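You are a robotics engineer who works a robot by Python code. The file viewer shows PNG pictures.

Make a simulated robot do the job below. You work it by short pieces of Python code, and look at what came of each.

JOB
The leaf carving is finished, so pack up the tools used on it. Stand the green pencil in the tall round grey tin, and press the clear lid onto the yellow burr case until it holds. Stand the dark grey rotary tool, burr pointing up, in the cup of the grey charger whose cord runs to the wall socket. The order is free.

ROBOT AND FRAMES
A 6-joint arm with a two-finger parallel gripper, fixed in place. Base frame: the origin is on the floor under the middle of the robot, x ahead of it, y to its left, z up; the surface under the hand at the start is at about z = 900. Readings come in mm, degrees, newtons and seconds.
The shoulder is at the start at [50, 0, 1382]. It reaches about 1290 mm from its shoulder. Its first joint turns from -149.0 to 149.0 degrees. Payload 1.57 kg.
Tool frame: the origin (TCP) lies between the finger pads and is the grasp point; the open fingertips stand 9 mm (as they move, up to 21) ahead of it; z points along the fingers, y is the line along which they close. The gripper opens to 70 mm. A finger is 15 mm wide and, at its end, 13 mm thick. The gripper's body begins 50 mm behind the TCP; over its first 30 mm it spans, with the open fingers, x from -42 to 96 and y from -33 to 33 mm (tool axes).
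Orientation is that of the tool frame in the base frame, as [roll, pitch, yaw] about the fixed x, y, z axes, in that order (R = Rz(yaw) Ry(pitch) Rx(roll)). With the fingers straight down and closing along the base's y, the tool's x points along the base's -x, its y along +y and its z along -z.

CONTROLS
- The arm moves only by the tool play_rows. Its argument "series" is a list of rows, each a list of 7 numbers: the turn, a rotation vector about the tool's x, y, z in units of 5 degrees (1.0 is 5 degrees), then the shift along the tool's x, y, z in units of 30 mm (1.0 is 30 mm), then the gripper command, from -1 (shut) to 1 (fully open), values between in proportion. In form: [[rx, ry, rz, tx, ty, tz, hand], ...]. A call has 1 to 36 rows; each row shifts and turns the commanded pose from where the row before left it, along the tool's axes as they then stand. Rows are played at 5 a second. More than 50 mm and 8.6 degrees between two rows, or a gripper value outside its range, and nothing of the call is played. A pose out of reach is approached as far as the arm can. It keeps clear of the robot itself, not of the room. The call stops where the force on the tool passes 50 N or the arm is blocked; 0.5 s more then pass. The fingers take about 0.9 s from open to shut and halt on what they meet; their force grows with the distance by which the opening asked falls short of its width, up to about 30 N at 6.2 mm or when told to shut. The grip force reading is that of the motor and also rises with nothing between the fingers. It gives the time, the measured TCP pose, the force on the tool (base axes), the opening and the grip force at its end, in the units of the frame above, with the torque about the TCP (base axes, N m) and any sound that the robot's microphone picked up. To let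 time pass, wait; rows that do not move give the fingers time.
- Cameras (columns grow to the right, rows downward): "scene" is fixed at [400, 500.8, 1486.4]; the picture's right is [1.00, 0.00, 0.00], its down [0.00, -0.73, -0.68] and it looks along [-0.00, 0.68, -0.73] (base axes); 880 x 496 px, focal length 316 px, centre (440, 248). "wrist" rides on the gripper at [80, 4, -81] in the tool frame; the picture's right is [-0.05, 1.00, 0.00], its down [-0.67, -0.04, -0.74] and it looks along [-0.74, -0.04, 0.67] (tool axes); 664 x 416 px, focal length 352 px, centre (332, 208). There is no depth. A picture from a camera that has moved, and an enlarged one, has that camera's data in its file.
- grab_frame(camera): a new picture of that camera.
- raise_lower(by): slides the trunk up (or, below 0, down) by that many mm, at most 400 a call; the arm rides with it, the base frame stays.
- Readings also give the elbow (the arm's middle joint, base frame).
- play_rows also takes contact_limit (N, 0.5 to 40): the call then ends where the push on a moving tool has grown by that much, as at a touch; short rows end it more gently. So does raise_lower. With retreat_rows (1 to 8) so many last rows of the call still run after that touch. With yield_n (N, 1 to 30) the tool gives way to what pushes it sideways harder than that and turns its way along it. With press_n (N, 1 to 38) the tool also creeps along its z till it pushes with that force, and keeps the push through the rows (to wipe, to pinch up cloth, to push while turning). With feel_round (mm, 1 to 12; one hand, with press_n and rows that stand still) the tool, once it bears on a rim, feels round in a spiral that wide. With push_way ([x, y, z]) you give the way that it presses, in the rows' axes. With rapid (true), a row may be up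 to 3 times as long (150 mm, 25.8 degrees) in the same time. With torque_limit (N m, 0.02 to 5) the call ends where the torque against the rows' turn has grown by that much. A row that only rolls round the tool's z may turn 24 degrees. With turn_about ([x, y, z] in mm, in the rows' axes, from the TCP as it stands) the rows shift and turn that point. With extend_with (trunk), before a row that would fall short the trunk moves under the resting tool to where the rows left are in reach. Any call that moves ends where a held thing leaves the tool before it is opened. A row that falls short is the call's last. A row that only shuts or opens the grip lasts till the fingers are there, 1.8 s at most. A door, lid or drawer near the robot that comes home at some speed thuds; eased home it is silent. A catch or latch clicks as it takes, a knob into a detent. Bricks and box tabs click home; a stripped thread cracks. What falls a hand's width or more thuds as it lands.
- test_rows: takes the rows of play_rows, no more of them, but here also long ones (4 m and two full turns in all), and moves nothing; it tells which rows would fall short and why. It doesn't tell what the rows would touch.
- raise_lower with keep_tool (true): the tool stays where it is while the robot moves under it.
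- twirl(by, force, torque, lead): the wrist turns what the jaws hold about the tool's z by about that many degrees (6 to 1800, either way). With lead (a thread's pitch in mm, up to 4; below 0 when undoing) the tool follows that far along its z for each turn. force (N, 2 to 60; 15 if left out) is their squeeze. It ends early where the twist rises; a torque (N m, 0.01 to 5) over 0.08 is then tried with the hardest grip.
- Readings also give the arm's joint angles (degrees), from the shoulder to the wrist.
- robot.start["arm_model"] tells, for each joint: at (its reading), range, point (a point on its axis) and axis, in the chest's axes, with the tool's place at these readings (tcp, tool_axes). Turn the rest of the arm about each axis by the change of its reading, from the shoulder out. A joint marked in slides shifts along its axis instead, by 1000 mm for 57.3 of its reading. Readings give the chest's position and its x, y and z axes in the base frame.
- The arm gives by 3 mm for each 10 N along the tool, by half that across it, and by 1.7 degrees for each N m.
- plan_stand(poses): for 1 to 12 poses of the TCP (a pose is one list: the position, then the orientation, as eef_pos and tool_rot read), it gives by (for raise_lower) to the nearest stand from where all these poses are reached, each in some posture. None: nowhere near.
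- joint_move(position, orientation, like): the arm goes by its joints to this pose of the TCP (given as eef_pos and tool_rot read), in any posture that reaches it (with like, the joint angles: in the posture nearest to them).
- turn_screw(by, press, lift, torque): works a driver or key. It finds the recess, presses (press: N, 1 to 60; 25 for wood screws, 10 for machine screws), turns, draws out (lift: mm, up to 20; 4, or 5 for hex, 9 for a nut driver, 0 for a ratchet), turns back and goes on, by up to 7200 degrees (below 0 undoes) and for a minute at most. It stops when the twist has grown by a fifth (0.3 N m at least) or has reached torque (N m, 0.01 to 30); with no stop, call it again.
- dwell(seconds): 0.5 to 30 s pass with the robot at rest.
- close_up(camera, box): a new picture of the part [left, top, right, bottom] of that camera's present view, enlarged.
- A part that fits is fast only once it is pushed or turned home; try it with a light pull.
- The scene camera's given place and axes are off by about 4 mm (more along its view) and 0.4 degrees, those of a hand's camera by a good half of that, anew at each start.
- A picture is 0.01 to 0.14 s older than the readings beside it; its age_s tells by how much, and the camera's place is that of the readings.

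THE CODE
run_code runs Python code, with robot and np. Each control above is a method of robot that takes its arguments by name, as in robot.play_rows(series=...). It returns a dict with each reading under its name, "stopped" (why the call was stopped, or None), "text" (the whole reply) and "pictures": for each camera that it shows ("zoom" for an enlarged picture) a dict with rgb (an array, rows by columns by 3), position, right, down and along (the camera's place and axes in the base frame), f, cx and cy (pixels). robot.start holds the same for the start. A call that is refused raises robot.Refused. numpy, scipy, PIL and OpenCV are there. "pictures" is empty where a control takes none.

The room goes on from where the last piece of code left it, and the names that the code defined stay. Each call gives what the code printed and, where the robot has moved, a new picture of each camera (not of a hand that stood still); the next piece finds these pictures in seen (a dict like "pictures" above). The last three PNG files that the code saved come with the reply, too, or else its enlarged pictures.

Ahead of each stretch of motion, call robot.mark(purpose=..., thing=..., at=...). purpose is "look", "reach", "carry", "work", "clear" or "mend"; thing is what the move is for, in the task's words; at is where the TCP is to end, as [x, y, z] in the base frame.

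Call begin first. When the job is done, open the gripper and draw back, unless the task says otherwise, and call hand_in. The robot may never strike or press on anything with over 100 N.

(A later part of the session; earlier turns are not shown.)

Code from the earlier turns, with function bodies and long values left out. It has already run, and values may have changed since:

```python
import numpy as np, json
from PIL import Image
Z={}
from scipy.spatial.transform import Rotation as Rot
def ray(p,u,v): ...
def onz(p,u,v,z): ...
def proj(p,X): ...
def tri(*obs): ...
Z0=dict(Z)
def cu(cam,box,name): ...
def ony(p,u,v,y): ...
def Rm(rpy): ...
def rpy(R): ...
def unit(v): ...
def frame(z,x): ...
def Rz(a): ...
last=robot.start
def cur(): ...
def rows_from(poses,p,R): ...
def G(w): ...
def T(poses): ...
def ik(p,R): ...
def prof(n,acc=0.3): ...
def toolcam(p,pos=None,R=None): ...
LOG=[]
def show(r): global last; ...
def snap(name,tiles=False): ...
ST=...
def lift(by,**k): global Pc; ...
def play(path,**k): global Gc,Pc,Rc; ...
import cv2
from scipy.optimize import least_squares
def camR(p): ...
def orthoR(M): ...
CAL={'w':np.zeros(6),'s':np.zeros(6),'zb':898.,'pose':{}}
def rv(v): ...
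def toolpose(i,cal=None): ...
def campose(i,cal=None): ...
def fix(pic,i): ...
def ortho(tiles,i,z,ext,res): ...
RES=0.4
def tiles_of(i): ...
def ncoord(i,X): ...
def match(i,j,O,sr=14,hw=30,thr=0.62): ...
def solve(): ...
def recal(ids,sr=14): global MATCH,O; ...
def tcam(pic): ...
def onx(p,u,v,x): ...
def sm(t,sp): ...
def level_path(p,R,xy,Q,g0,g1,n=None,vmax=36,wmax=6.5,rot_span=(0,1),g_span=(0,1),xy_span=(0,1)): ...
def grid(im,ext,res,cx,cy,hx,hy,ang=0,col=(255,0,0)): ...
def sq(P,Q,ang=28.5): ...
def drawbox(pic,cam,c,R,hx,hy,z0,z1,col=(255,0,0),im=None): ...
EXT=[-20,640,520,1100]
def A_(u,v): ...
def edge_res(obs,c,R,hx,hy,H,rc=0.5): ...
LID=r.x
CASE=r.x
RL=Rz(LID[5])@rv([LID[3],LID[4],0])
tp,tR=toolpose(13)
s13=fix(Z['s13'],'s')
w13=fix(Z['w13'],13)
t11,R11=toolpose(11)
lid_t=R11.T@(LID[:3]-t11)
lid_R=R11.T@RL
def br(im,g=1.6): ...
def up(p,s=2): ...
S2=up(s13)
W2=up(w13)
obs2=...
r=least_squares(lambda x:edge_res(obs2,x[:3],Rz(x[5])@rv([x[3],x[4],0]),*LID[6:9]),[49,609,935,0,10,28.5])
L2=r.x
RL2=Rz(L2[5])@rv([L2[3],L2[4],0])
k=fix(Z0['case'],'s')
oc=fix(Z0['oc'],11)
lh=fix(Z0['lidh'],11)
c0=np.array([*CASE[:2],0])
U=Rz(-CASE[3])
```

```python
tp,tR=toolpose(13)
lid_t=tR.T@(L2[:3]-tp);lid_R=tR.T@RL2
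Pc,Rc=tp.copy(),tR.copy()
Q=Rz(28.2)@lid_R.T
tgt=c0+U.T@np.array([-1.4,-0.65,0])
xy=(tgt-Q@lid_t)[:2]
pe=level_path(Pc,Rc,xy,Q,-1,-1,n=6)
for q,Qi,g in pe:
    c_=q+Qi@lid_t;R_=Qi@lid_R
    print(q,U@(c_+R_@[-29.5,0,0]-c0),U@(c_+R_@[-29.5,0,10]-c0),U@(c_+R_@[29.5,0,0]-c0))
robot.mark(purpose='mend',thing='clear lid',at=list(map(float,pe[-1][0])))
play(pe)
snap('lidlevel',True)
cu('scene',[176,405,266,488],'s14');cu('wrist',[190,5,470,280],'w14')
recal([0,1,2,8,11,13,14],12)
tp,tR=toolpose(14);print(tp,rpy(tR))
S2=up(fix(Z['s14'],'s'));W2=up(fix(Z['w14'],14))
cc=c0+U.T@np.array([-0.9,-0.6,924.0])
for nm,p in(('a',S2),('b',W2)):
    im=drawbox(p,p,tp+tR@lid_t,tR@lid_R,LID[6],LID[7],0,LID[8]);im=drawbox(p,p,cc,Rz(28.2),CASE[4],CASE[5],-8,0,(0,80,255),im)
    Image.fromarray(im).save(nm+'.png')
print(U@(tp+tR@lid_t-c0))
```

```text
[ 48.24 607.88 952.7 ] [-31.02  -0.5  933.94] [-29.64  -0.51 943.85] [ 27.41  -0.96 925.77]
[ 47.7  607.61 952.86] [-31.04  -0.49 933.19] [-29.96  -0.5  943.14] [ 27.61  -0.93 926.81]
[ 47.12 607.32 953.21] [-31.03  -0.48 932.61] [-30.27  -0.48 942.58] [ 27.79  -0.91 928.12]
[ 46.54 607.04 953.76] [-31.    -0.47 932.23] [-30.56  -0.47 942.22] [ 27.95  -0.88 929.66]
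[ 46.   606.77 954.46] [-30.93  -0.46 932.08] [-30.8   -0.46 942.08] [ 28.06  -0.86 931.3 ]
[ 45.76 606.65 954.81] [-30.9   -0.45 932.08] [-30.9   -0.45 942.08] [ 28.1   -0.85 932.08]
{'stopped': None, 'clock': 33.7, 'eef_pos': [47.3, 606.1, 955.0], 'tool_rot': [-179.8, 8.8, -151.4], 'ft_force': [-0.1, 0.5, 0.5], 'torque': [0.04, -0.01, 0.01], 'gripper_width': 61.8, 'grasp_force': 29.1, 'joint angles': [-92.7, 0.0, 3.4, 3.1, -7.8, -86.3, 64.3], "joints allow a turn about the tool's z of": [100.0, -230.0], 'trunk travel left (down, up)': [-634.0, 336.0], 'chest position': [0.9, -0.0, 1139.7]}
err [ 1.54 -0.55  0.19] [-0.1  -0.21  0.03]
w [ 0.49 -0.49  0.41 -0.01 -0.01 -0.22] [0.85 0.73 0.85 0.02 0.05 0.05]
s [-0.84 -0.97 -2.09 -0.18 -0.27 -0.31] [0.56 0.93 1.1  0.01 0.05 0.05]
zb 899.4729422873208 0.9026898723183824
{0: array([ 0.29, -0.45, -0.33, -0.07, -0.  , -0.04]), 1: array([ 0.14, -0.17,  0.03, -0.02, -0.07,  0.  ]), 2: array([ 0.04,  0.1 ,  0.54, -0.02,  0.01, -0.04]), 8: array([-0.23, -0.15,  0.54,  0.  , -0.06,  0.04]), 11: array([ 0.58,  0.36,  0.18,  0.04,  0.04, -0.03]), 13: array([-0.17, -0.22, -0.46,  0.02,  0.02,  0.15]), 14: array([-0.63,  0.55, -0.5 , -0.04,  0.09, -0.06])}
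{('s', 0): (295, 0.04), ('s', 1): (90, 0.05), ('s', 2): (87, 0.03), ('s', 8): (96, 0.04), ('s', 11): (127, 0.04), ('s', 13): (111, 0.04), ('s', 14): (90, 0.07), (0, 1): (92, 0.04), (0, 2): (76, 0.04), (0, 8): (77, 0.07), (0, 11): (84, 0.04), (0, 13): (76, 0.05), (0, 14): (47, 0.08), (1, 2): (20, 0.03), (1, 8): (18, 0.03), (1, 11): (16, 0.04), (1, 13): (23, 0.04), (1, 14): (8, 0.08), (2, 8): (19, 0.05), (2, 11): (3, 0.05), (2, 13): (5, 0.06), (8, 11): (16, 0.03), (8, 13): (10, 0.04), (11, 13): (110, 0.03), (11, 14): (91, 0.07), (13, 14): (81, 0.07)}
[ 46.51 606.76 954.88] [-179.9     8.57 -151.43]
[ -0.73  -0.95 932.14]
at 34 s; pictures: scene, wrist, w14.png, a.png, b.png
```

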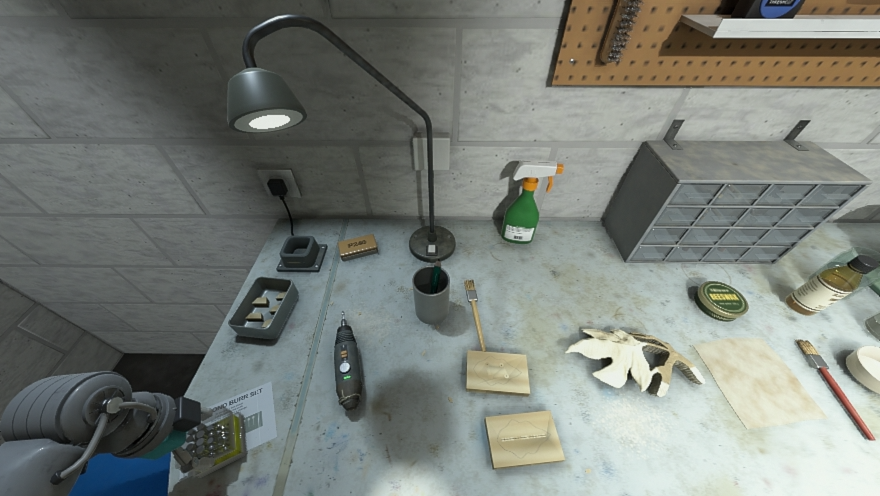

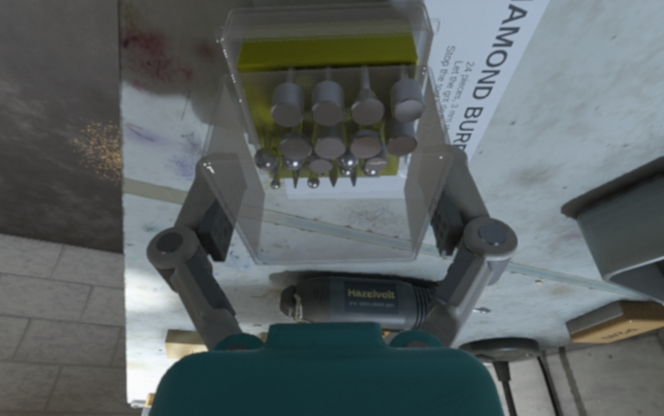

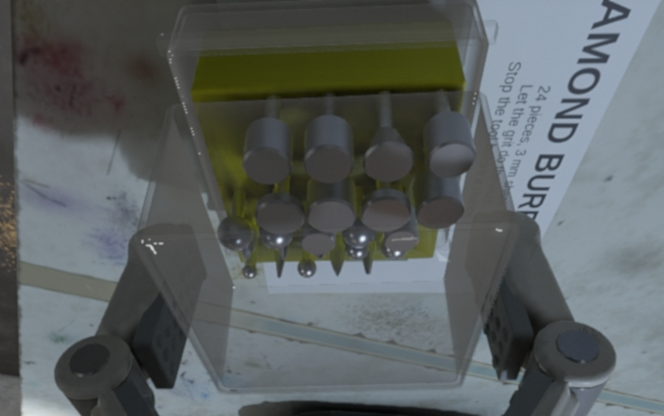

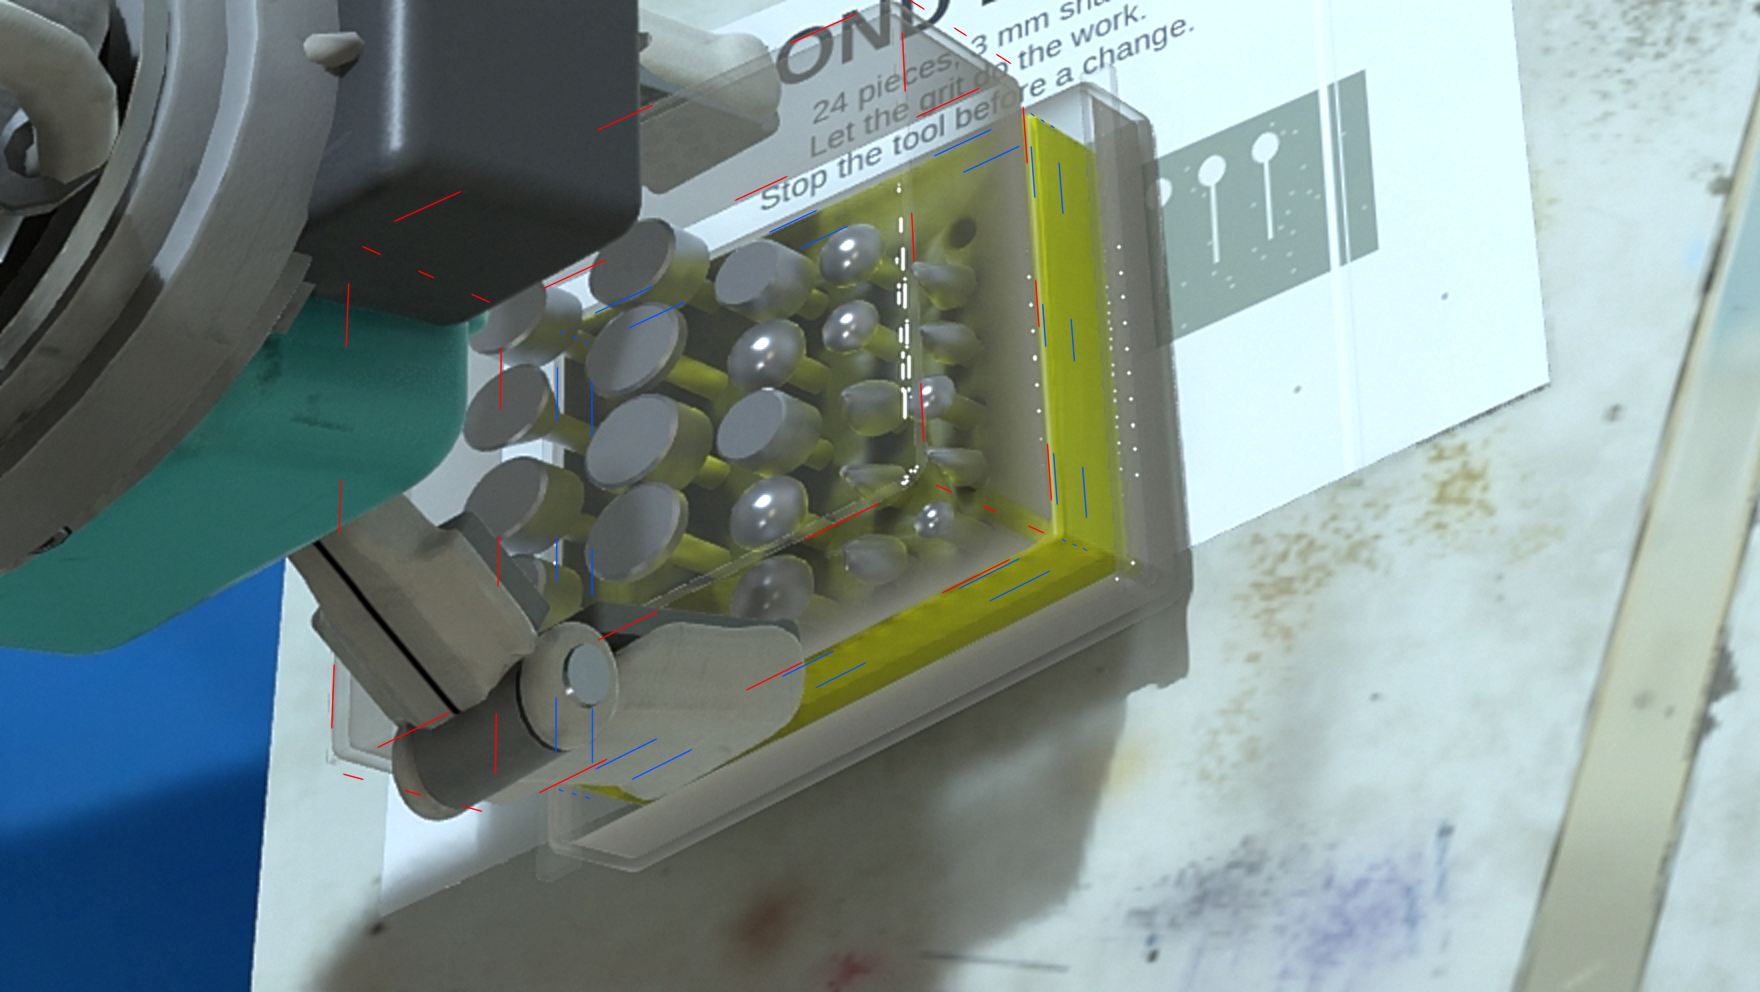

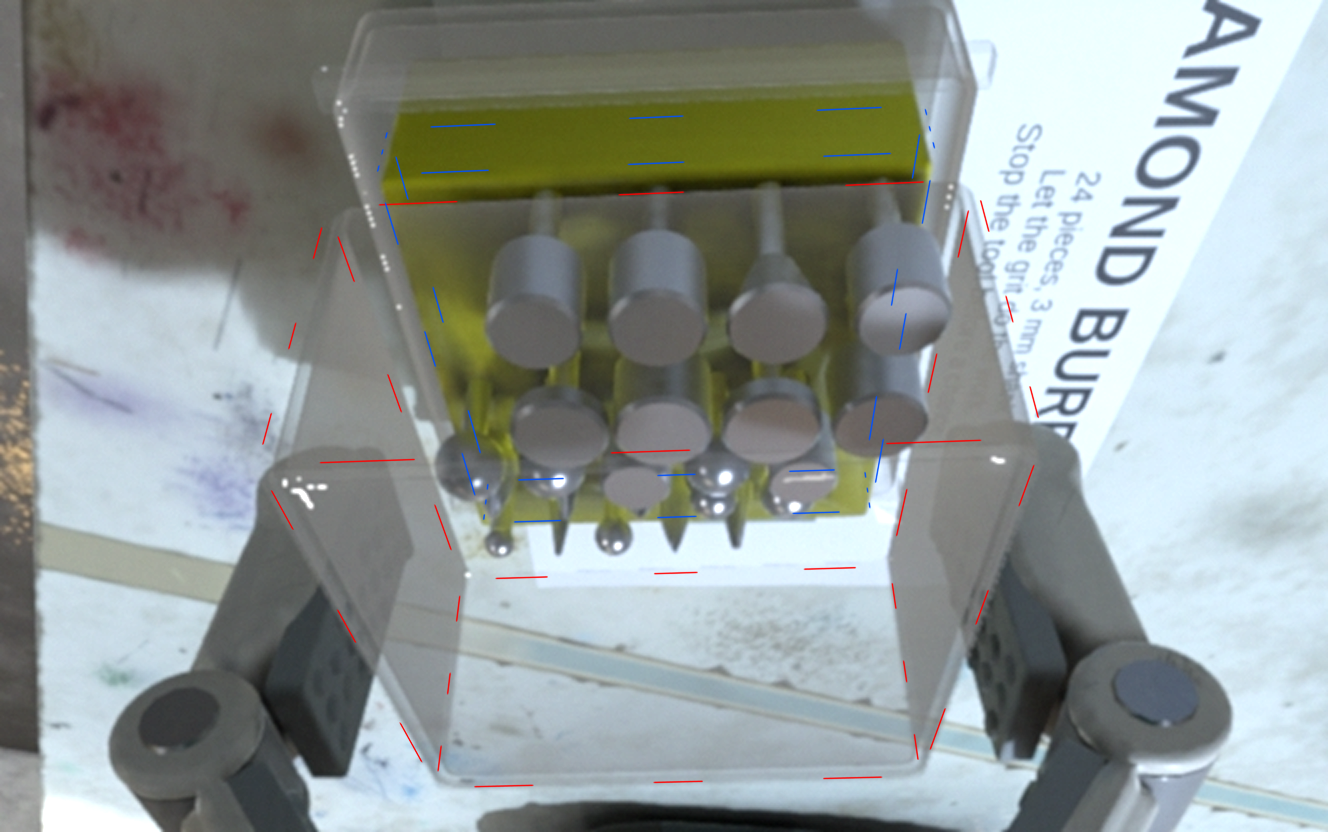

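```python
k=fix(Z0['case'],'s');oc=fix(Z0['oc'],11);lh=fix(Z0['lidh'],11)
F=[((429,122.5),oc,(437,381),(850,256),(794,492)),((430,159),oc,(373,386),(850,327),(714,496)),((387,173),oc,(377,337),(766,355),(715,465)),((389,252),oc,(233,345),(769,512),(554,469)),((390,291.5),oc,(163,347),(775,592),(470,466)),((471,191),lh,(310,175),(931,398),(614,536)),((473,254.5),lh,(249,179),(934,523),(499,542)),((256.5,199.5),oc,(422,168),(506,409),(777,326)),((318,218),oc,(329,285),(630,445),(662,435)),((519.5,52),lh,(442,175),(1034,112),(868,513)),((286,387),oc,(98,89),(562,783),(381,183))]
A=[];B=[]
for a1,pw,a2,b1,b2 in F:
    X,e1=tri((k,*a1),(pw,*a2));Y,e2=tri((S2,*b1),(W2,*b2));A.append(U@(X-c0));B.append(U@(Y-c0));print(A[-1],B[-1]-A[-1],e1[0],e2[0])
A=np.array(A);B=np.array(B)
Rr,_=Rot.align_vectors(B-B.mean(0),A-A.mean(0));print('rot',Rr.as_rotvec(degrees=True))
cen=(A[-1]+A[-2])/2
for dzz in(0,-8,-24): print('centre',cen,Rr.apply(cen+[0,0,dzz]-A.mean(0))+B.mean(0))
obs3=[(p,q,e_) for p,qs,e_ in [(S2,[(660,100),(860,12)],(None,1,1)),(S2,[(925,15),(1008,72)],(1,1,None)),(S2,[(1024,150),(1049,510)],(1,None,0)),(S2,[(830,647),(1030,548),(530,797)],(None,-1,0)),(S2,[(345,763),(388,773)],(-1,-1,None)),(S2,[(332,680),(330,745)],(-1,None,1)),
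 (W2,[(420,205),(900,184)],(-1,None,0)),(W2,[(335,230),(275,460)],(-1,-1,None)),(W2,[(972,200),(1028,420)],(-1,1,None)),(W2,[(470,786),(900,778)],(1,None,1)),(W2,[(420,758)],(None,-1,1)),(W2,[(945,735)],(None,1,1))] for q in qs]
r=least_squares(lambda x:edge_res(obs3,x[:3],Rz(x[5])@rv([x[3],x[4],0]),*LID[6:9]),[49,609,935,0,0,28.5]);print(r.x,r.fun)
L3=r.x;print(U@(L3[:3]-c0))
```

```text
[ 10.97  14.88 934.55] [-0.98 -0.39 -0.06] 0.1 0.3
[ 10.97   5.41 934.91] [-1.17 -0.65  0.11] 0.1 0.0
[  1.77   6.17 936.63] [-0.57 -1.15  0.85] 0.0 0.1
[  1.72 -13.7  937.01] [-0.84 -0.46  0.34] 0.0 0.1
[  1.58 -23.29 937.02] [-0.77 -0.65 -0.39] 0.1 0.2
[ 19.54  -7.42 934.2 ] [-1.29 -1.23  0.08] 0.1 0.0
[ 19.39 -23.29 934.88] [-1.42 -0.78 -0.09] 0.0 0.1
[-24.48  11.69 943.32] [-0.61 -0.8   0.27] 0.1 0.1
[-10.61   0.01 943.61] [-0.61 -0.81  0.18] 0.2 0.2
[ 29.15  28.13 924.01] [-0.78 -1.03 -0.15] 0.3 0.0
[-27.79 -27.88 924.13] [-1.01 -0.43  0.09] 0.1 0.0
rot [ 0.34  0.45 -0.37]
centre [  0.68   0.13 924.07] [ -0.3   -0.56 924.22]
centre [  0.68   0.13 924.07] [ -0.36  -0.51 916.22]
centre [  0.68   0.13 924.07] [ -0.49  -0.42 900.22]
[ 48.36 607.99 932.42  -0.12   0.56  28.32] [-0.07 -0.23 -0.06  0.25  0.09  0.24 -0.11 -0.1  -0.29 -0.03 -0.21  0.04  0.    0.08  0.08  0.39  0.27 -0.26 -0.24  0.21 -0.11 -0.12  0.72]
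[ -0.86  -0.75 932.42]
at 34 s; pictures: none, as the robot has not moved
```

```python
tp,tR=toolpose(14)
RL3=Rz(L3[5])@rv([L3[3],L3[4],0]);lid_t=tR.T@(L3[:3]-tp);lid_R=tR.T@RL3
robot.mark(purpose='work',thing='clear lid',at=[46.5,606.8,935])
r=lift(-23,contact_limit=5.0)
def lidview():
    global S2,W2
    snap('lid');i=len(LOG)-1
    cu('scene',[176,405,266,488],'s_');cu('wrist',[190,5,470,280],'w_')
    tp,tR=toolpose(i)
    S2=up(fix(Z['s_'],'s'));W2=up(fix(Z['w_'],i))
    cc=c0+U.T@np.array([-0.3,-0.56,924.2])
    for nm,p in(('a',S2),('b',W2)):
        im=drawbox(p,p,tp+tR@lid_t,tR@lid_R,LID[6],LID[7],0,LID[8]);im=drawbox(p,p,cc,Rz(28.2),CASE[4],CASE[5],-8,0,(0,80,255),im)
        Image.fromarray(im).save(nm+'.png')
    print('lid if not slipped',U@(tp+tR@lid_t-c0))
lidview()
```

```text
{'stopped': 'the force on the tool changed by as much as was asked; the commanded pose is now the measured one', 'clock': 35.1, 'eef_pos': [46.6, 607.4, 947.6], 'tool_rot': [-179.8, 8.8, -151.4], 'ft_force': [-0.1, 0.4, -0.4], 'torque': [0.01, 0.03, -0.03], 'gripper_width': 61.8, 'grasp_force': 29.4, 'joint angles': [-92.7, 0.0, 3.4, 3.1, -7.9, -86.3, 64.4], 'trunk travel left (down, up)': [-626.0, 344.0], 'chest position': [0.1, 0.3, 1132.3]}
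clock: 35.1
eef_pos: [46.6, 607.4, 947.6]
tool_rot: [-179.8, 8.8, -151.4]
ft_force: [-0.1, 0.4, -0.4]
torque: [0.01, 0.03, -0.03]
gripper_width: 61.8
grasp_force: 29.4
joint angles: [-92.7, 0.0, 3.4, 3.1, -7.9, -86.3, 64.4]
elbow: [25.6, 494.3, 1130.2]
trunk travel left (down, up): [-626.0, 344.0]
chest position: [0.1, 0.3, 1132.3]
chest axes: [[1.0, 0.0, 0.0001], [0.0, 1.0, 0.0], [-0.0001, 0.0, 1.0]]
stopped: the force on the tool changed by as much as was asked; the commanded pose is now the measured one
Pc [ 45.76 606.65 947.6 ]
lid if not slipped [ -0.53  -0.27 924.89]
at 35 s; pictures: scene, wrist, w_.png, a.png, b.png
```

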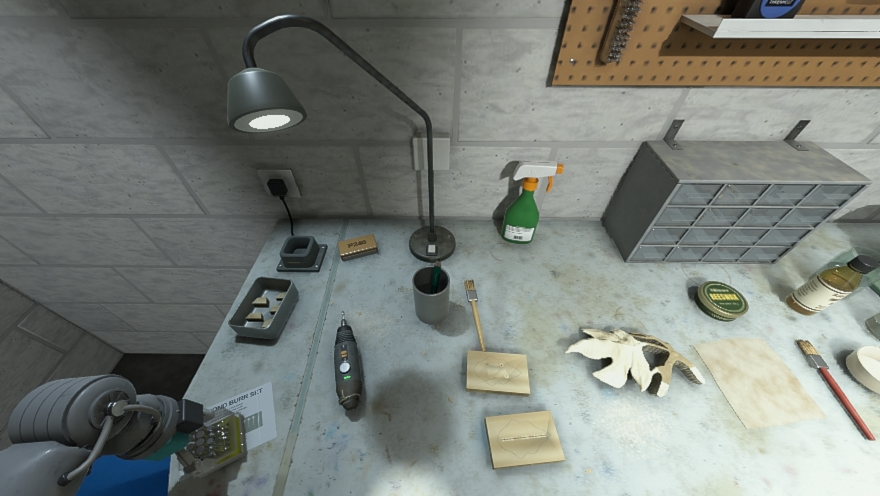

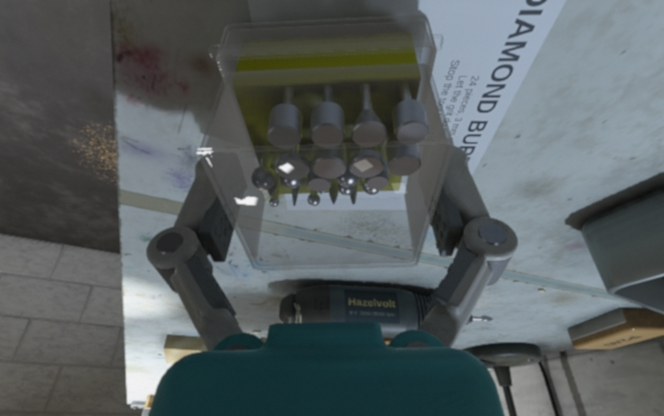

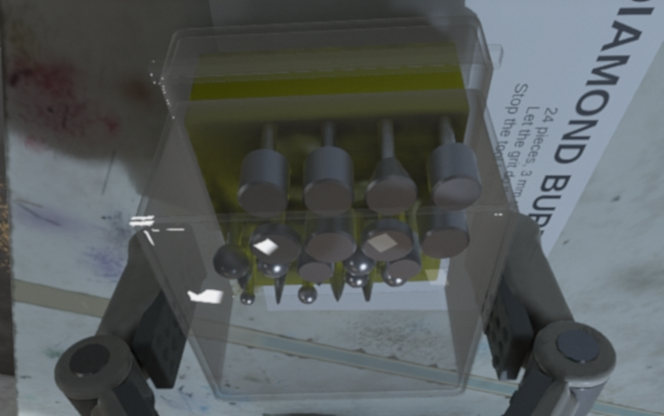

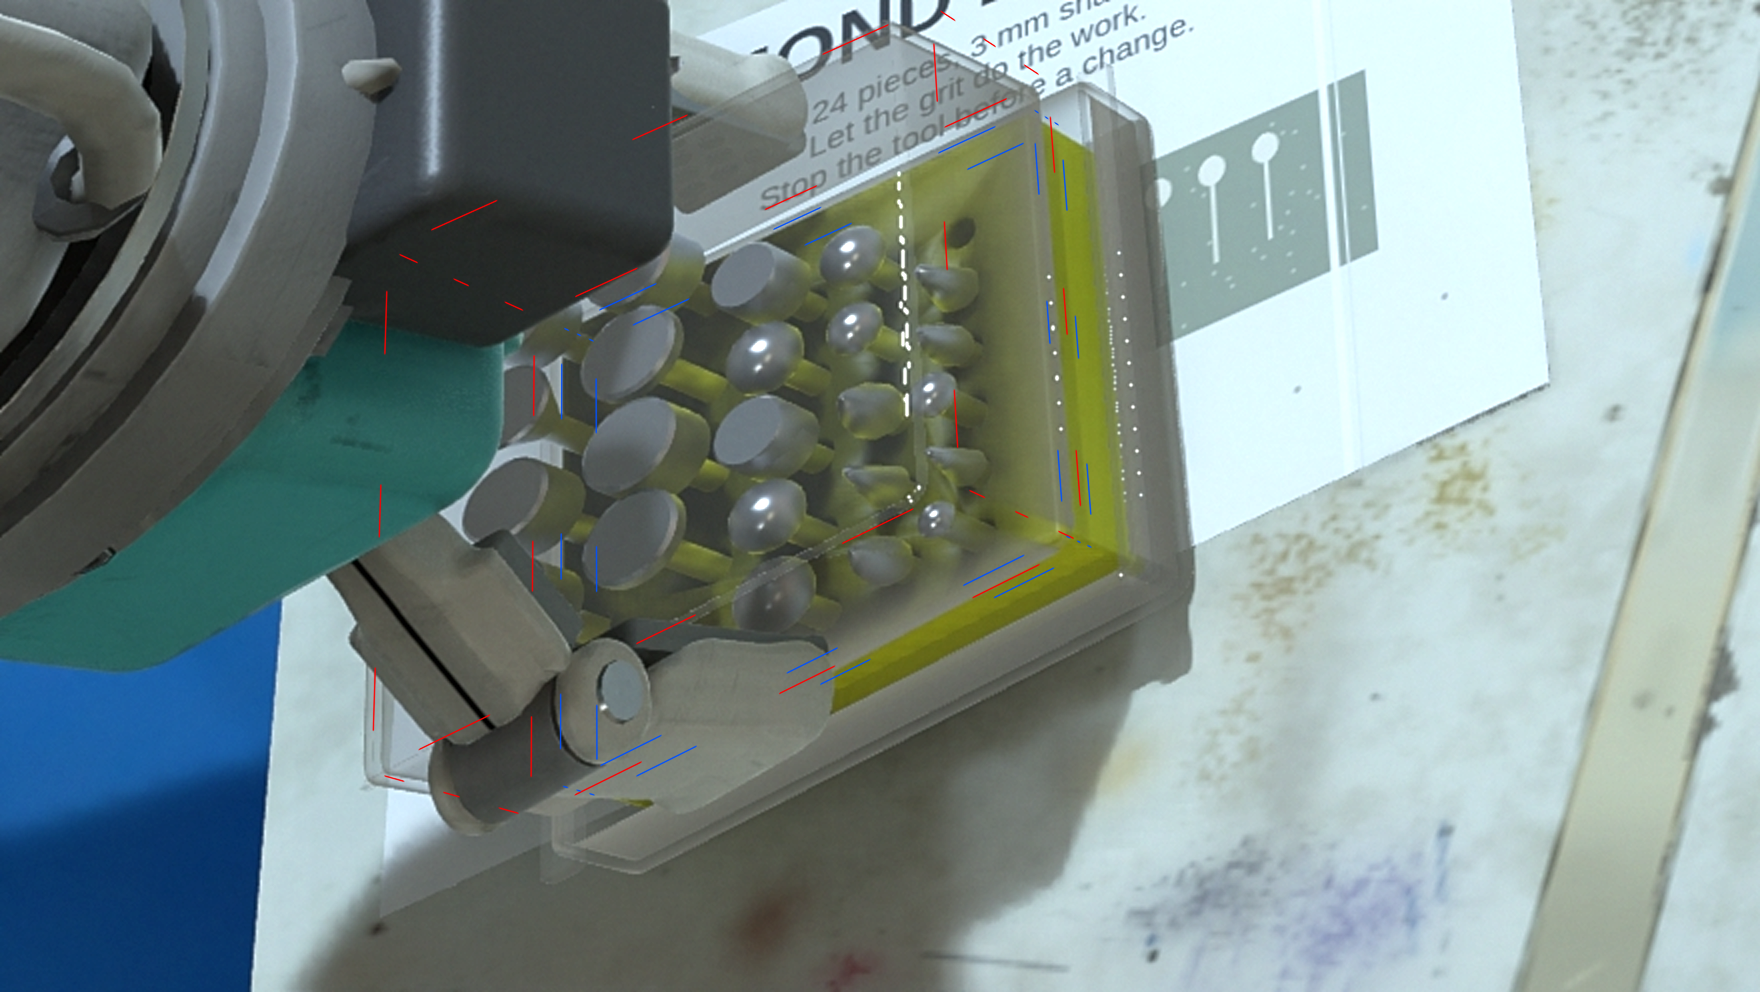

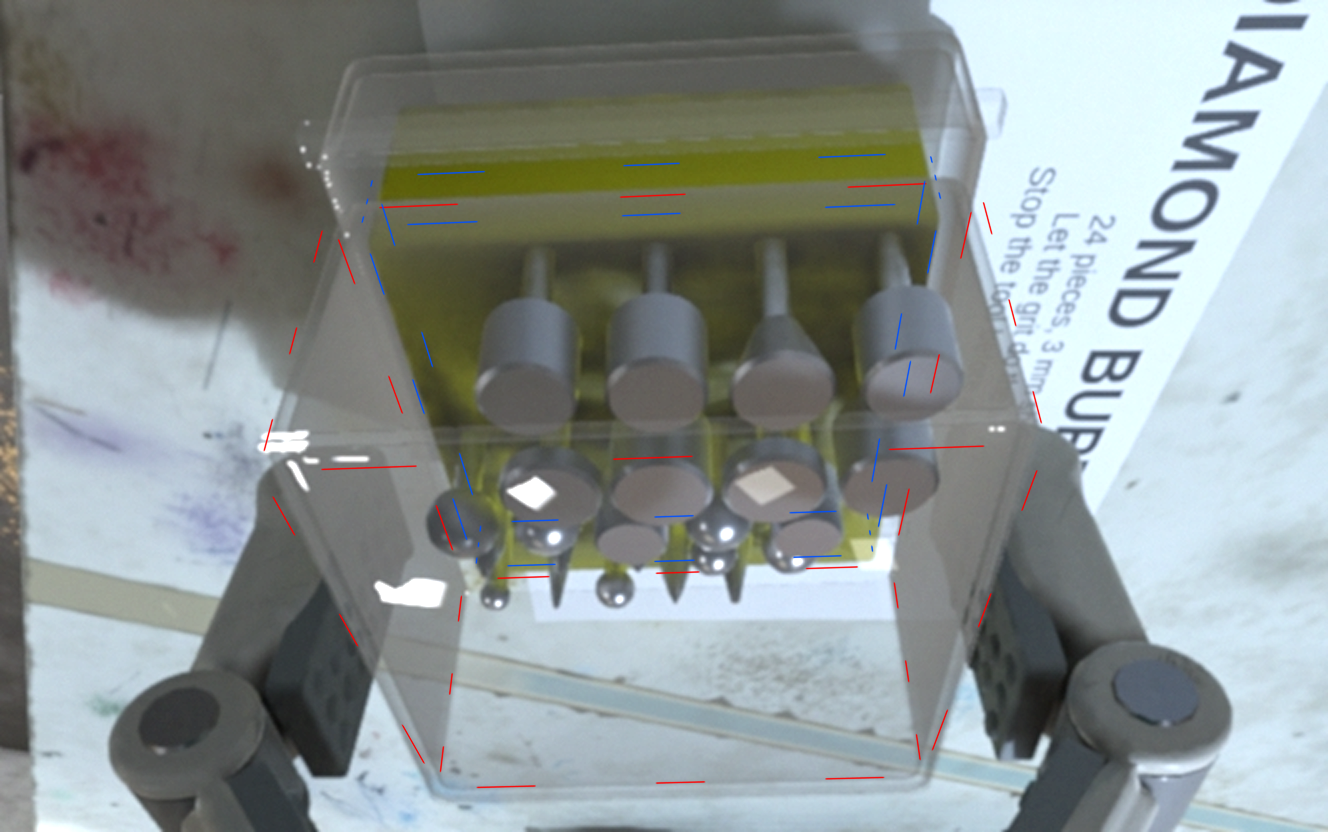

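```python
snap('lid3',True);i3=len(LOG)-1
recal([0,1,2,8,11,14,i3],12)
tp,tR=toolpose(i3);print(tp,rpy(tR))
S2=up(fix(Z['s_'],'s'));W2=up(fix(Z['w_'],i3))
obs4=[(p,q,e_) for p,qs,e_ in [(S2,[(700,108),(875,28)],(None,1,1)),(S2,[(910,27),(1030,88)],(1,1,None)),(S2,[(1045,150),(1072,510)],(1,None,0)),(S2,[(840,670),(1050,555)],(None,-1,0)),(S2,[(380,785),(425,793)],(-1,-1,None)),(S2,[(367,690),(365,770)],(-1,None,1)),
 (W2,[(400,200),(900,180)],(-1,None,0)),(W2,[(333,220),(275,420)],(-1,-1,None)),(W2,[(978,200),(1030,400)],(-1,1,None)),(W2,[(470,801),(900,793)],(1,None,1)),(W2,[(418,772)],(None,-1,1)),(W2,[(942,765)],(None,1,1))] for q in qs]
r=least_squares(lambda x:edge_res(obs4,x[:3],Rz(x[5])@rv([x[3],x[4],0]),*LID[6:9]),[49,609,925,0,0,28.5]);print(r.x,r.fun)
L4=r.x;RL4=Rz(L4[5])@rv([L4[3],L4[4],0])
for su in(-1,0,1): print('edge',su,U@(L4[:3]+RL4@[su*29.4,0,0]-c0))
print('wall at burr top',U@(L4[:3]+RL4@[-29.4,0,21]-c0))
# tray outline, seen past the lid
k2=up(fix(Z0['case'],'s'));S14=up(fix(Z['s14'],'s'))
for box in [(545,840,700,880),(1085,70,1165,160),(1130,500,1205,640)]:
    for nm,B_ in(('14',S14),('now',S2)):
        g0=cv2.Laplacian(cv2.GaussianBlur(np.log(k2['rgb'].mean(2).astype(np.float32)+10),(0,0),2),cv2.CV_32F);g1=cv2.Laplacian(cv2.GaussianBlur(np.log(B_['rgb'].mean(2).astype(np.float32)+10),(0,0),2),cv2.CV_32F)
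        x0,y0,x1,y1=box;s=cv2.matchTemplate(g1[y0-20:y1+20,x0-20:x1+20],g0[y0:y1,x0:x1],cv2.TM_CCOEFF_NORMED);y,x=np.unravel_index(s.argmax(),s.shape)
        print(box,nm,x-20,y-20,round(float(s.max()),2),U@(onz(k2,x0+x-20,y0+y-20,905)-onz(k2,x0,y0,905)))
print('case before',U@((tri((fix(Z0['case'],'s'),286,387),(fix(Z0['oc'],11),98,89))[0]+tri((fix(Z0['case'],'s'),519.5,52),(fix(Z0['lidh'],11),442,175))[0])/2-c0))
```

```text
w [ 0.55 -0.48 -0.09 -0.02 -0.01 -0.23] [0.87 0.74 0.85 0.02 0.05 0.05]
s [-1.1  -1.29 -2.23 -0.18 -0.28 -0.32] [0.54 0.91 1.16 0.01 0.05 0.05]
zb 899.821320272468 0.9096212111837989
{0: array([ 0.37, -0.43, -0.35, -0.06,  0.  , -0.03]), 1: array([ 0.22, -0.16,  0.02, -0.01, -0.07,  0.01]), 2: array([-0.13,  0.14,  0.4 , -0.01,  0.02, -0.04]), 8: array([-0.17, -0.08,  0.54,  0.02, -0.06,  0.05]), 11: array([ 0.65,  0.54,  0.18,  0.05,  0.05, -0.02]), 14: array([-0.51,  0.72, -0.41, -0.03,  0.11, -0.05]), 16: array([-0.4 , -0.73, -0.38, -0.05, -0.05,  0.08])}
{('s', 0): (294, 0.04), ('s', 1): (90, 0.05), ('s', 2): (86, 0.03), ('s', 8): (96, 0.04), ('s', 11): (126, 0.04), ('s', 14): (114, 0.05), ('s', 16): (110, 0.06), (0, 1): (92, 0.04), (0, 2): (76, 0.04), (0, 8): (78, 0.08), (0, 11): (84, 0.05), (0, 14): (75, 0.07), (0, 16): (74, 0.07), (1, 2): (20, 0.03), (1, 8): (18, 0.03), (1, 11): (16, 0.04), (1, 14): (18, 0.06), (1, 16): (15, 0.05), (2, 8): (17, 0.04), (2, 11): (3, 0.05), (2, 16): (2, 0.08), (8, 11): (16, 0.03), (8, 14): (12, 0.06), (8, 16): (12, 0.05), (11, 14): (115, 0.04), (11, 16): (111, 0.06), (14, 16): (108, 0.06)}
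[ 46.13 606.58 946.97] [-179.86    8.7  -151.39]
[ 48.18 608.16 925.26   0.07  -3.49  28.57] [ 0.36 -0.25  0.21  0.53 -0.27  0.04 -0.36  0.05 -0.26 -0.27 -0.24 -0.24  0.28  0.06 -0.4   0.12  0.37 -0.2  -0.06 -0.23 -0.22  0.57]
edge -1 [-30.28  -0.51 923.47]
edge 0 [ -0.94  -0.52 925.26]
edge 1 [ 28.41  -0.53 927.05]
wall at burr top [-31.56  -0.54 944.43]
(545, 840, 700, 880) 14 -10 8 0.64 [-1.12 -0.34  0.  ]
(545, 840, 700, 880) now -8 11 0.6 [-0.89 -0.81  0.  ]
(1085, 70, 1165, 160) 14 -3 9 0.89 [-0.48 -1.08  0.  ]
(1085, 70, 1165, 160) now -5 9 0.89 [-0.73 -0.95  0.  ]
(1130, 500, 1205, 640) 14 -9 13 0.83 [-1.19 -1.05  0.  ]
(1130, 500, 1205, 640) now -6 11 0.87 [-0.82 -0.99  0.  ]
case before [  0.47   0.31 924.42]
at 35 s; pictures: 273_zoom.png, 274_zoom.png, 275_zoom.png
```

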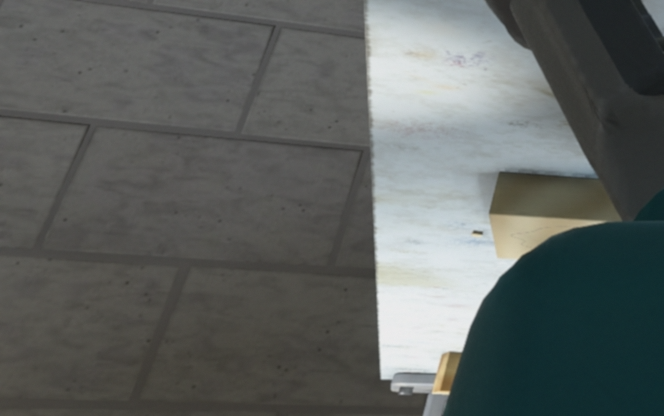

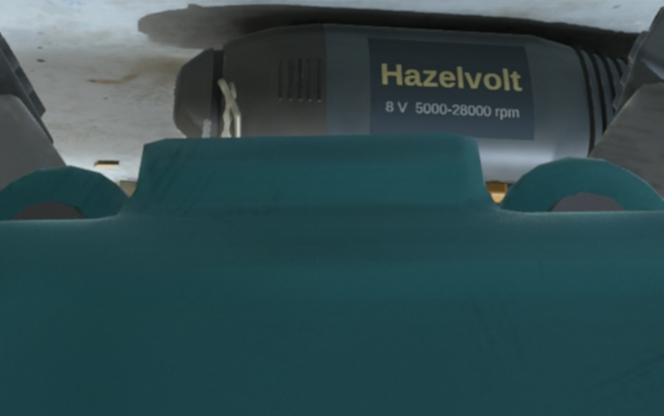

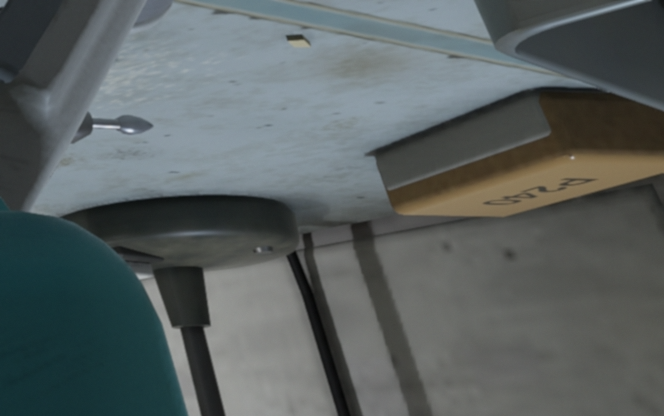

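```python
lid_t=tR.T@(L4[:3]-tp);lid_R=tR.T@RL4
Pc,Rc=tp.copy(),tR.copy()
Q=Rz(28.45)@rv([0,-0.3,0])@lid_R.T
tgt=c0+U.T@np.array([-0.05,-0.6,0])
pe=level_path(Pc,Rc,(tgt-Q@lid_t)[:2],Q,-1,-1,n=4,xy_span=(0,0.75))
for q,Qi,g in pe:
    c_=q+Qi@lid_t;R_=Qi@lid_R
    print(q,U@(c_+R_@[-29.4,0,0]-c0),U@(c_+R_@[-29.4,0,20]-c0),U@(c_+R_@[29.4,0,0]-c0))
robot.mark(purpose='mend',thing='clear lid',at=list(map(float,pe[-1][0])))
play(pe)
def lidview():
    global S2,W2
    snap('lid',True);i=len(LOG)-1
    cu('scene',[176,405,266,488],'s_');cu('wrist',[190,5,470,280],'w_')
    locate(i)
    tp,tR=toolpose(i);print('tool',tp,rpy(tR))
    S2=up(fix(Z['s_'],'s'));W2=up(fix(Z['w_'],i))
    cc=c0+U.T@np.array([-0.34,-0.6,924.4])
    for nm,p in(('a',S2),('b',W2)):
        im=drawbox(p,p,tp+tR@lid_t,tR@lid_R,LID[6],LID[7],0,LID[8]);im=drawbox(p,p,cc,Rz(28.4),CASE[4],CASE[5],-8,0,(0,80,255),im)
        Image.fromarray(im).save(nm+'.png')
    print('lid if not slipped',U@(tp+tR@lid_t-c0),Rot.from_matrix(U@tR@lid_R).as_rotvec(degrees=True))
    g0=cv2.Laplacian(cv2.GaussianBlur(np.log(k2['rgb'].mean(2).astype(np.float32)+10),(0,0),2),cv2.CV_32F);g1=cv2.Laplacian(cv2.GaussianBlur(np.log(S2['rgb'].mean(2).astype(np.float32)+10),(0,0),2),cv2.CV_32F)
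    for x0,y0,x1,y1 in [(545,840,700,880),(1085,70,1165,160),(1130,500,1205,640)]:
        s=cv2.matchTemplate(g1[y0-40:y1+40,x0-40:x1+40],g0[y0:y1,x0:x1],cv2.TM_CCOEFF_NORMED);y,x=np.unravel_index(s.argmax(),s.shape)
        print('tray shift',x-40,y-40,round(float(s.max()),2),U@(onz(k2,x0+x-40,y0+y-40,905)-onz(k2,x0,y0,905)))
def locate(i):
    O[i]=ortho(tiles_of(i),i,CAL['zb'],EXT,RES);O['s']=ortho(ST,'s',CAL['zb'],EXT,RES)
    M=match('s',i,O,12)
    if len(M)<8: print('few matches',len(M));return
    def hit(cp,n):
        d=np.c_[n,np.ones(len(n))]@cp[1].T; return (cp[0]+d*((CAL['zb']-cp[0][2])/d[:,2:3]))[:,:2]
    X=hit(campose('s'),np.array([m[2] for m in M]));N=np.array([m[3] for m in M])
    def f(x):
        c=dict(CAL);c['pose']={i:x};E=(hit(campose(i,c),N)-X)/0.12;n=np.linalg.norm(E,axis=1,keepdims=True)+1e-9
        return np.r_[(E*np.sqrt(2*np.log1p(n**2/2))/n).ravel(),x/[.6,.6,.6,.08,.08,.08]]
    CAL['pose'][i]=least_squares(f,np.zeros(6)).x;print('located',len(M),CAL['pose'][i])
lidview()
```

```text
[ 46.66 606.85 946.7 ] [-29.92  -0.52 923.47] [-30.93  -0.54 943.44] [ 28.81  -0.56 926.46]
[ 47.46 607.26 946.26] [-29.43  -0.53 923.51] [-30.09  -0.54 943.5 ] [ 29.34  -0.61 925.46]
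[ 47.99 607.54 945.88] [-29.23  -0.54 923.63] [-29.53  -0.54 943.62] [ 29.57  -0.65 924.53]
[ 47.99 607.54 945.69] [-29.45  -0.53 923.72] [-29.55  -0.53 943.72] [ 29.35  -0.67 924.03]
{'stopped': None, 'clock': 36.1, 'eef_pos': [48.4, 608.7, 945.6], 'tool_rot': [179.9, 5.7, -151.5], 'ft_force': [0.0, 0.5, 0.1], 'torque': [-0.03, 0.01, -0.03], 'gripper_width': 61.8, 'grasp_force': 29.2, 'joint angles': [-91.7, 0.0, 3.6, 3.3, -5.1, -87.3, 63.3], "joints allow a turn about the tool's z of": [100.0, -230.0], 'trunk travel left (down, up)': [-626.0, 344.0], 'chest position': [0.2, 0.4, 1132.3]}
err [ 0.41  1.16 -0.09] [ 0.36 -0.02  0.03]
located 114 [-0.37  0.39  0.05  0.05  0.09  0.1 ]
tool [ 47.59 608.52 945.57] [ 179.98    5.77 -151.49]
lid if not slipped [  0.16   0.54 923.76] [ 0.23 -0.56 -0.1 ]
tray shift -4 2 0.63 [-0.45  0.    0.  ]
tray shift -3 2 0.89 [-0.4  -0.09  0.  ]
tray shift -3 2 0.82 [-0.37 -0.06  0.  ]
at 36 s; pictures: scene, wrist, w_.png, a.png, b.png
```

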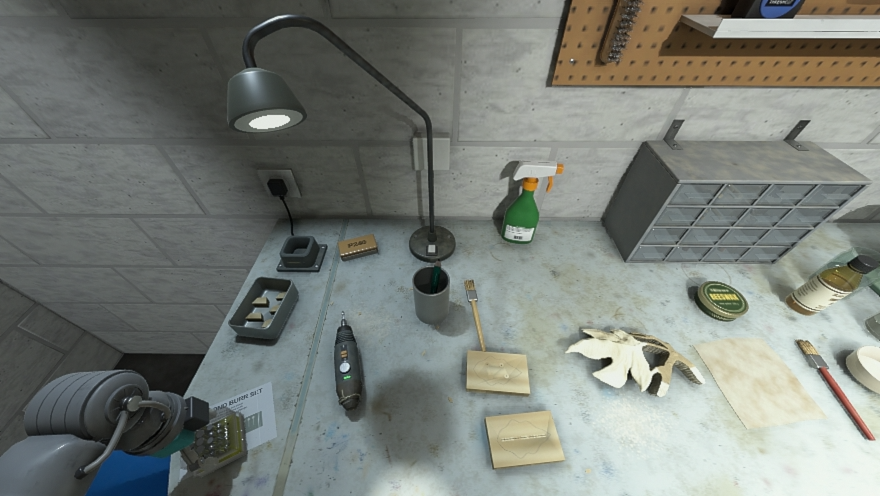

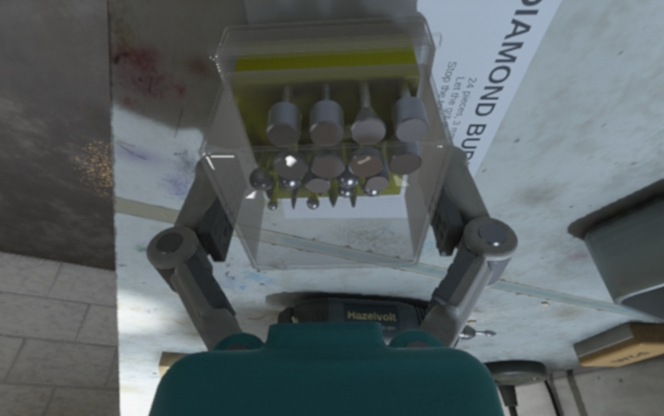

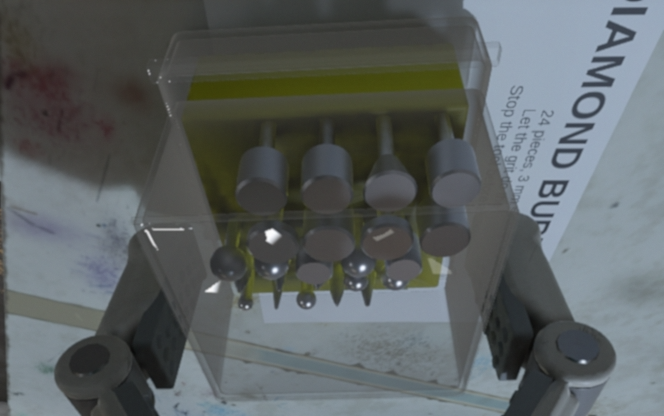

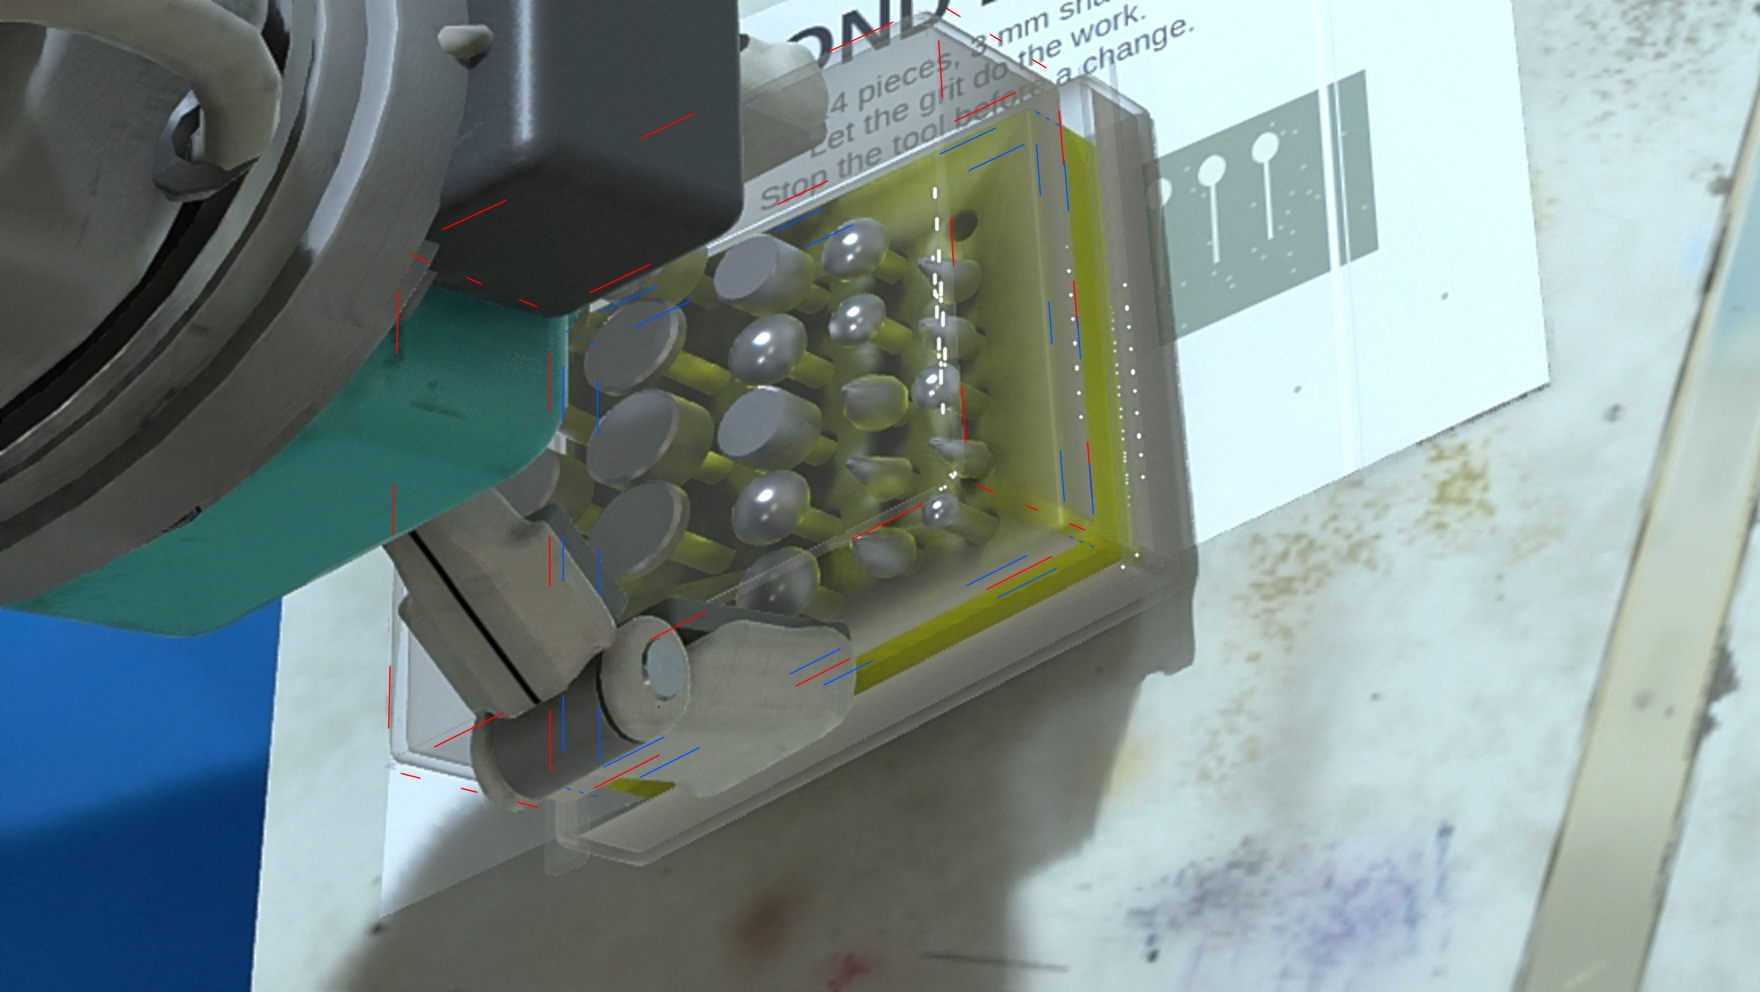

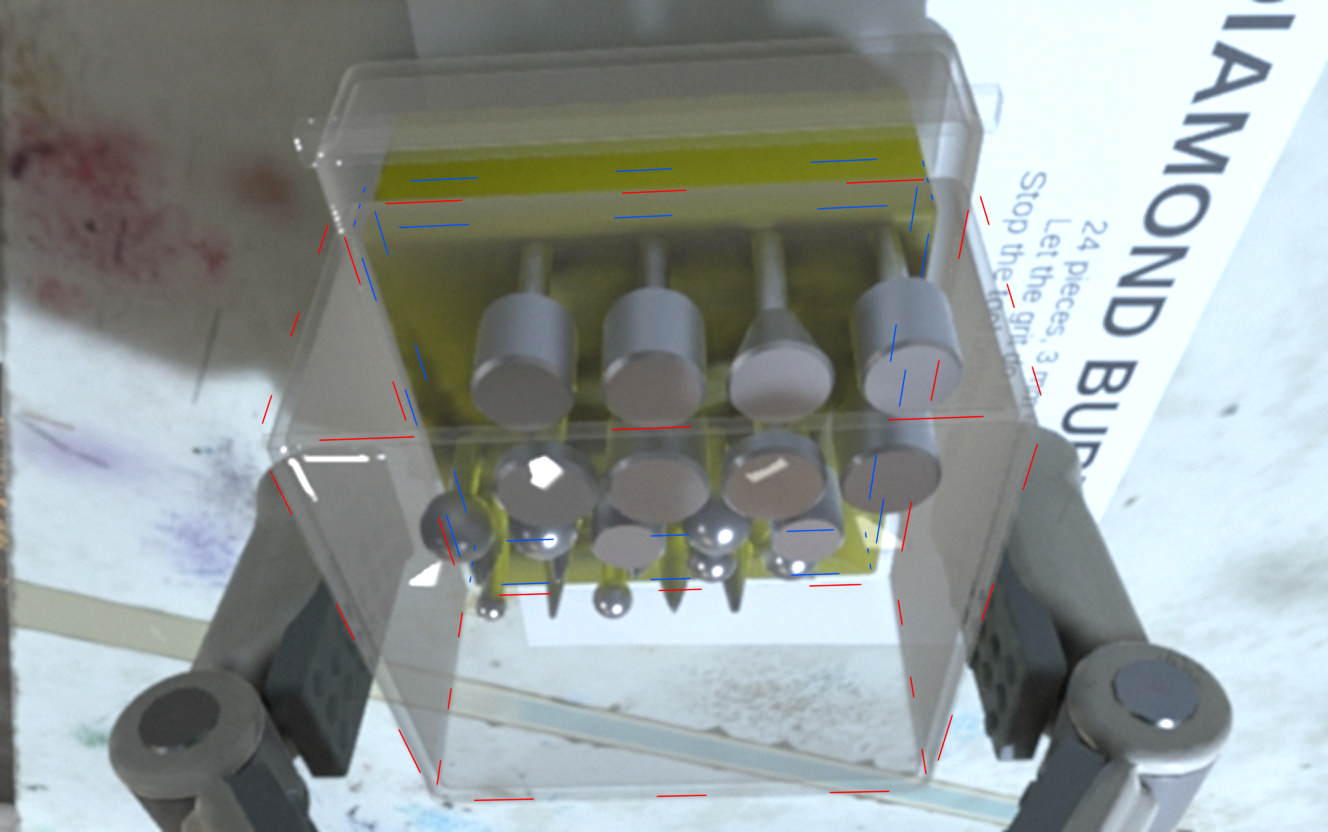

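```python
robot.mark(purpose='work',thing='clear lid',at=[47.6,608.5,935])
r=lift(-14,contact_limit=6.0)
lidview()
```

```text
{'stopped': 'the force on the tool changed by as much as was asked; the commanded pose is now the measured one', 'clock': 37.4, 'eef_pos': [48.0, 607.8, 941.1], 'tool_rot': [180.0, 5.8, -151.4], 'ft_force': [1.0, 0.0, -1.5], 'torque': [0.01, 0.01, -0.01], 'gripper_width': 61.8, 'grasp_force': 29.7, 'joint angles': [-91.8, 0.0, 3.6, 3.3, -5.1, -87.3, 63.3], 'trunk travel left (down, up)': [-621.0, 349.0], 'chest position': [-0.3, 0.5, 1126.2], 'heard': 'snap'}
clock: 37.4
eef_pos: [48.0, 607.8, 941.1]
tool_rot: [180.0, 5.8, -151.4]
ft_force: [1.0, 0.0, -1.5]
torque: [0.01, 0.01, -0.01]
gripper_width: 61.8
grasp_force: 29.7
joint angles: [-91.8, 0.0, 3.6, 3.3, -5.1, -87.3, 63.3]
elbow: [35.0, 500.7, 1124.1]
trunk travel left (down, up): [-621.0, 349.0]
chest position: [-0.3, 0.5, 1126.2]
chest axes: [[1.0, 0.0, 0.0001], [0.0, 1.0, 0.0001], [-0.0001, -0.0001, 1.0]]
heard: snap
stopped: the force on the tool changed by as much as was asked; the commanded pose is now the measured one
Pc [ 47.99 607.54 941.1 ]
located 80 [ 0.13  0.57 -1.17 -0.03  0.02  0.08]
tool [ 47.47 608.57 939.92] [-179.99    5.76 -151.44]
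lid if not slipped [  0.08   0.63 918.11] [ 0.2  -0.55 -0.06]
tray shift -10 -2 0.59 [-1.12  0.83  0.  ]
tray shift -6 -2 0.6 [-0.73  0.69  0.  ]
tray shift -5 10 0.67 [-0.69 -0.93  0.  ]
at 37 s; pictures: scene, wrist, w_.png, a.png, b.png
```

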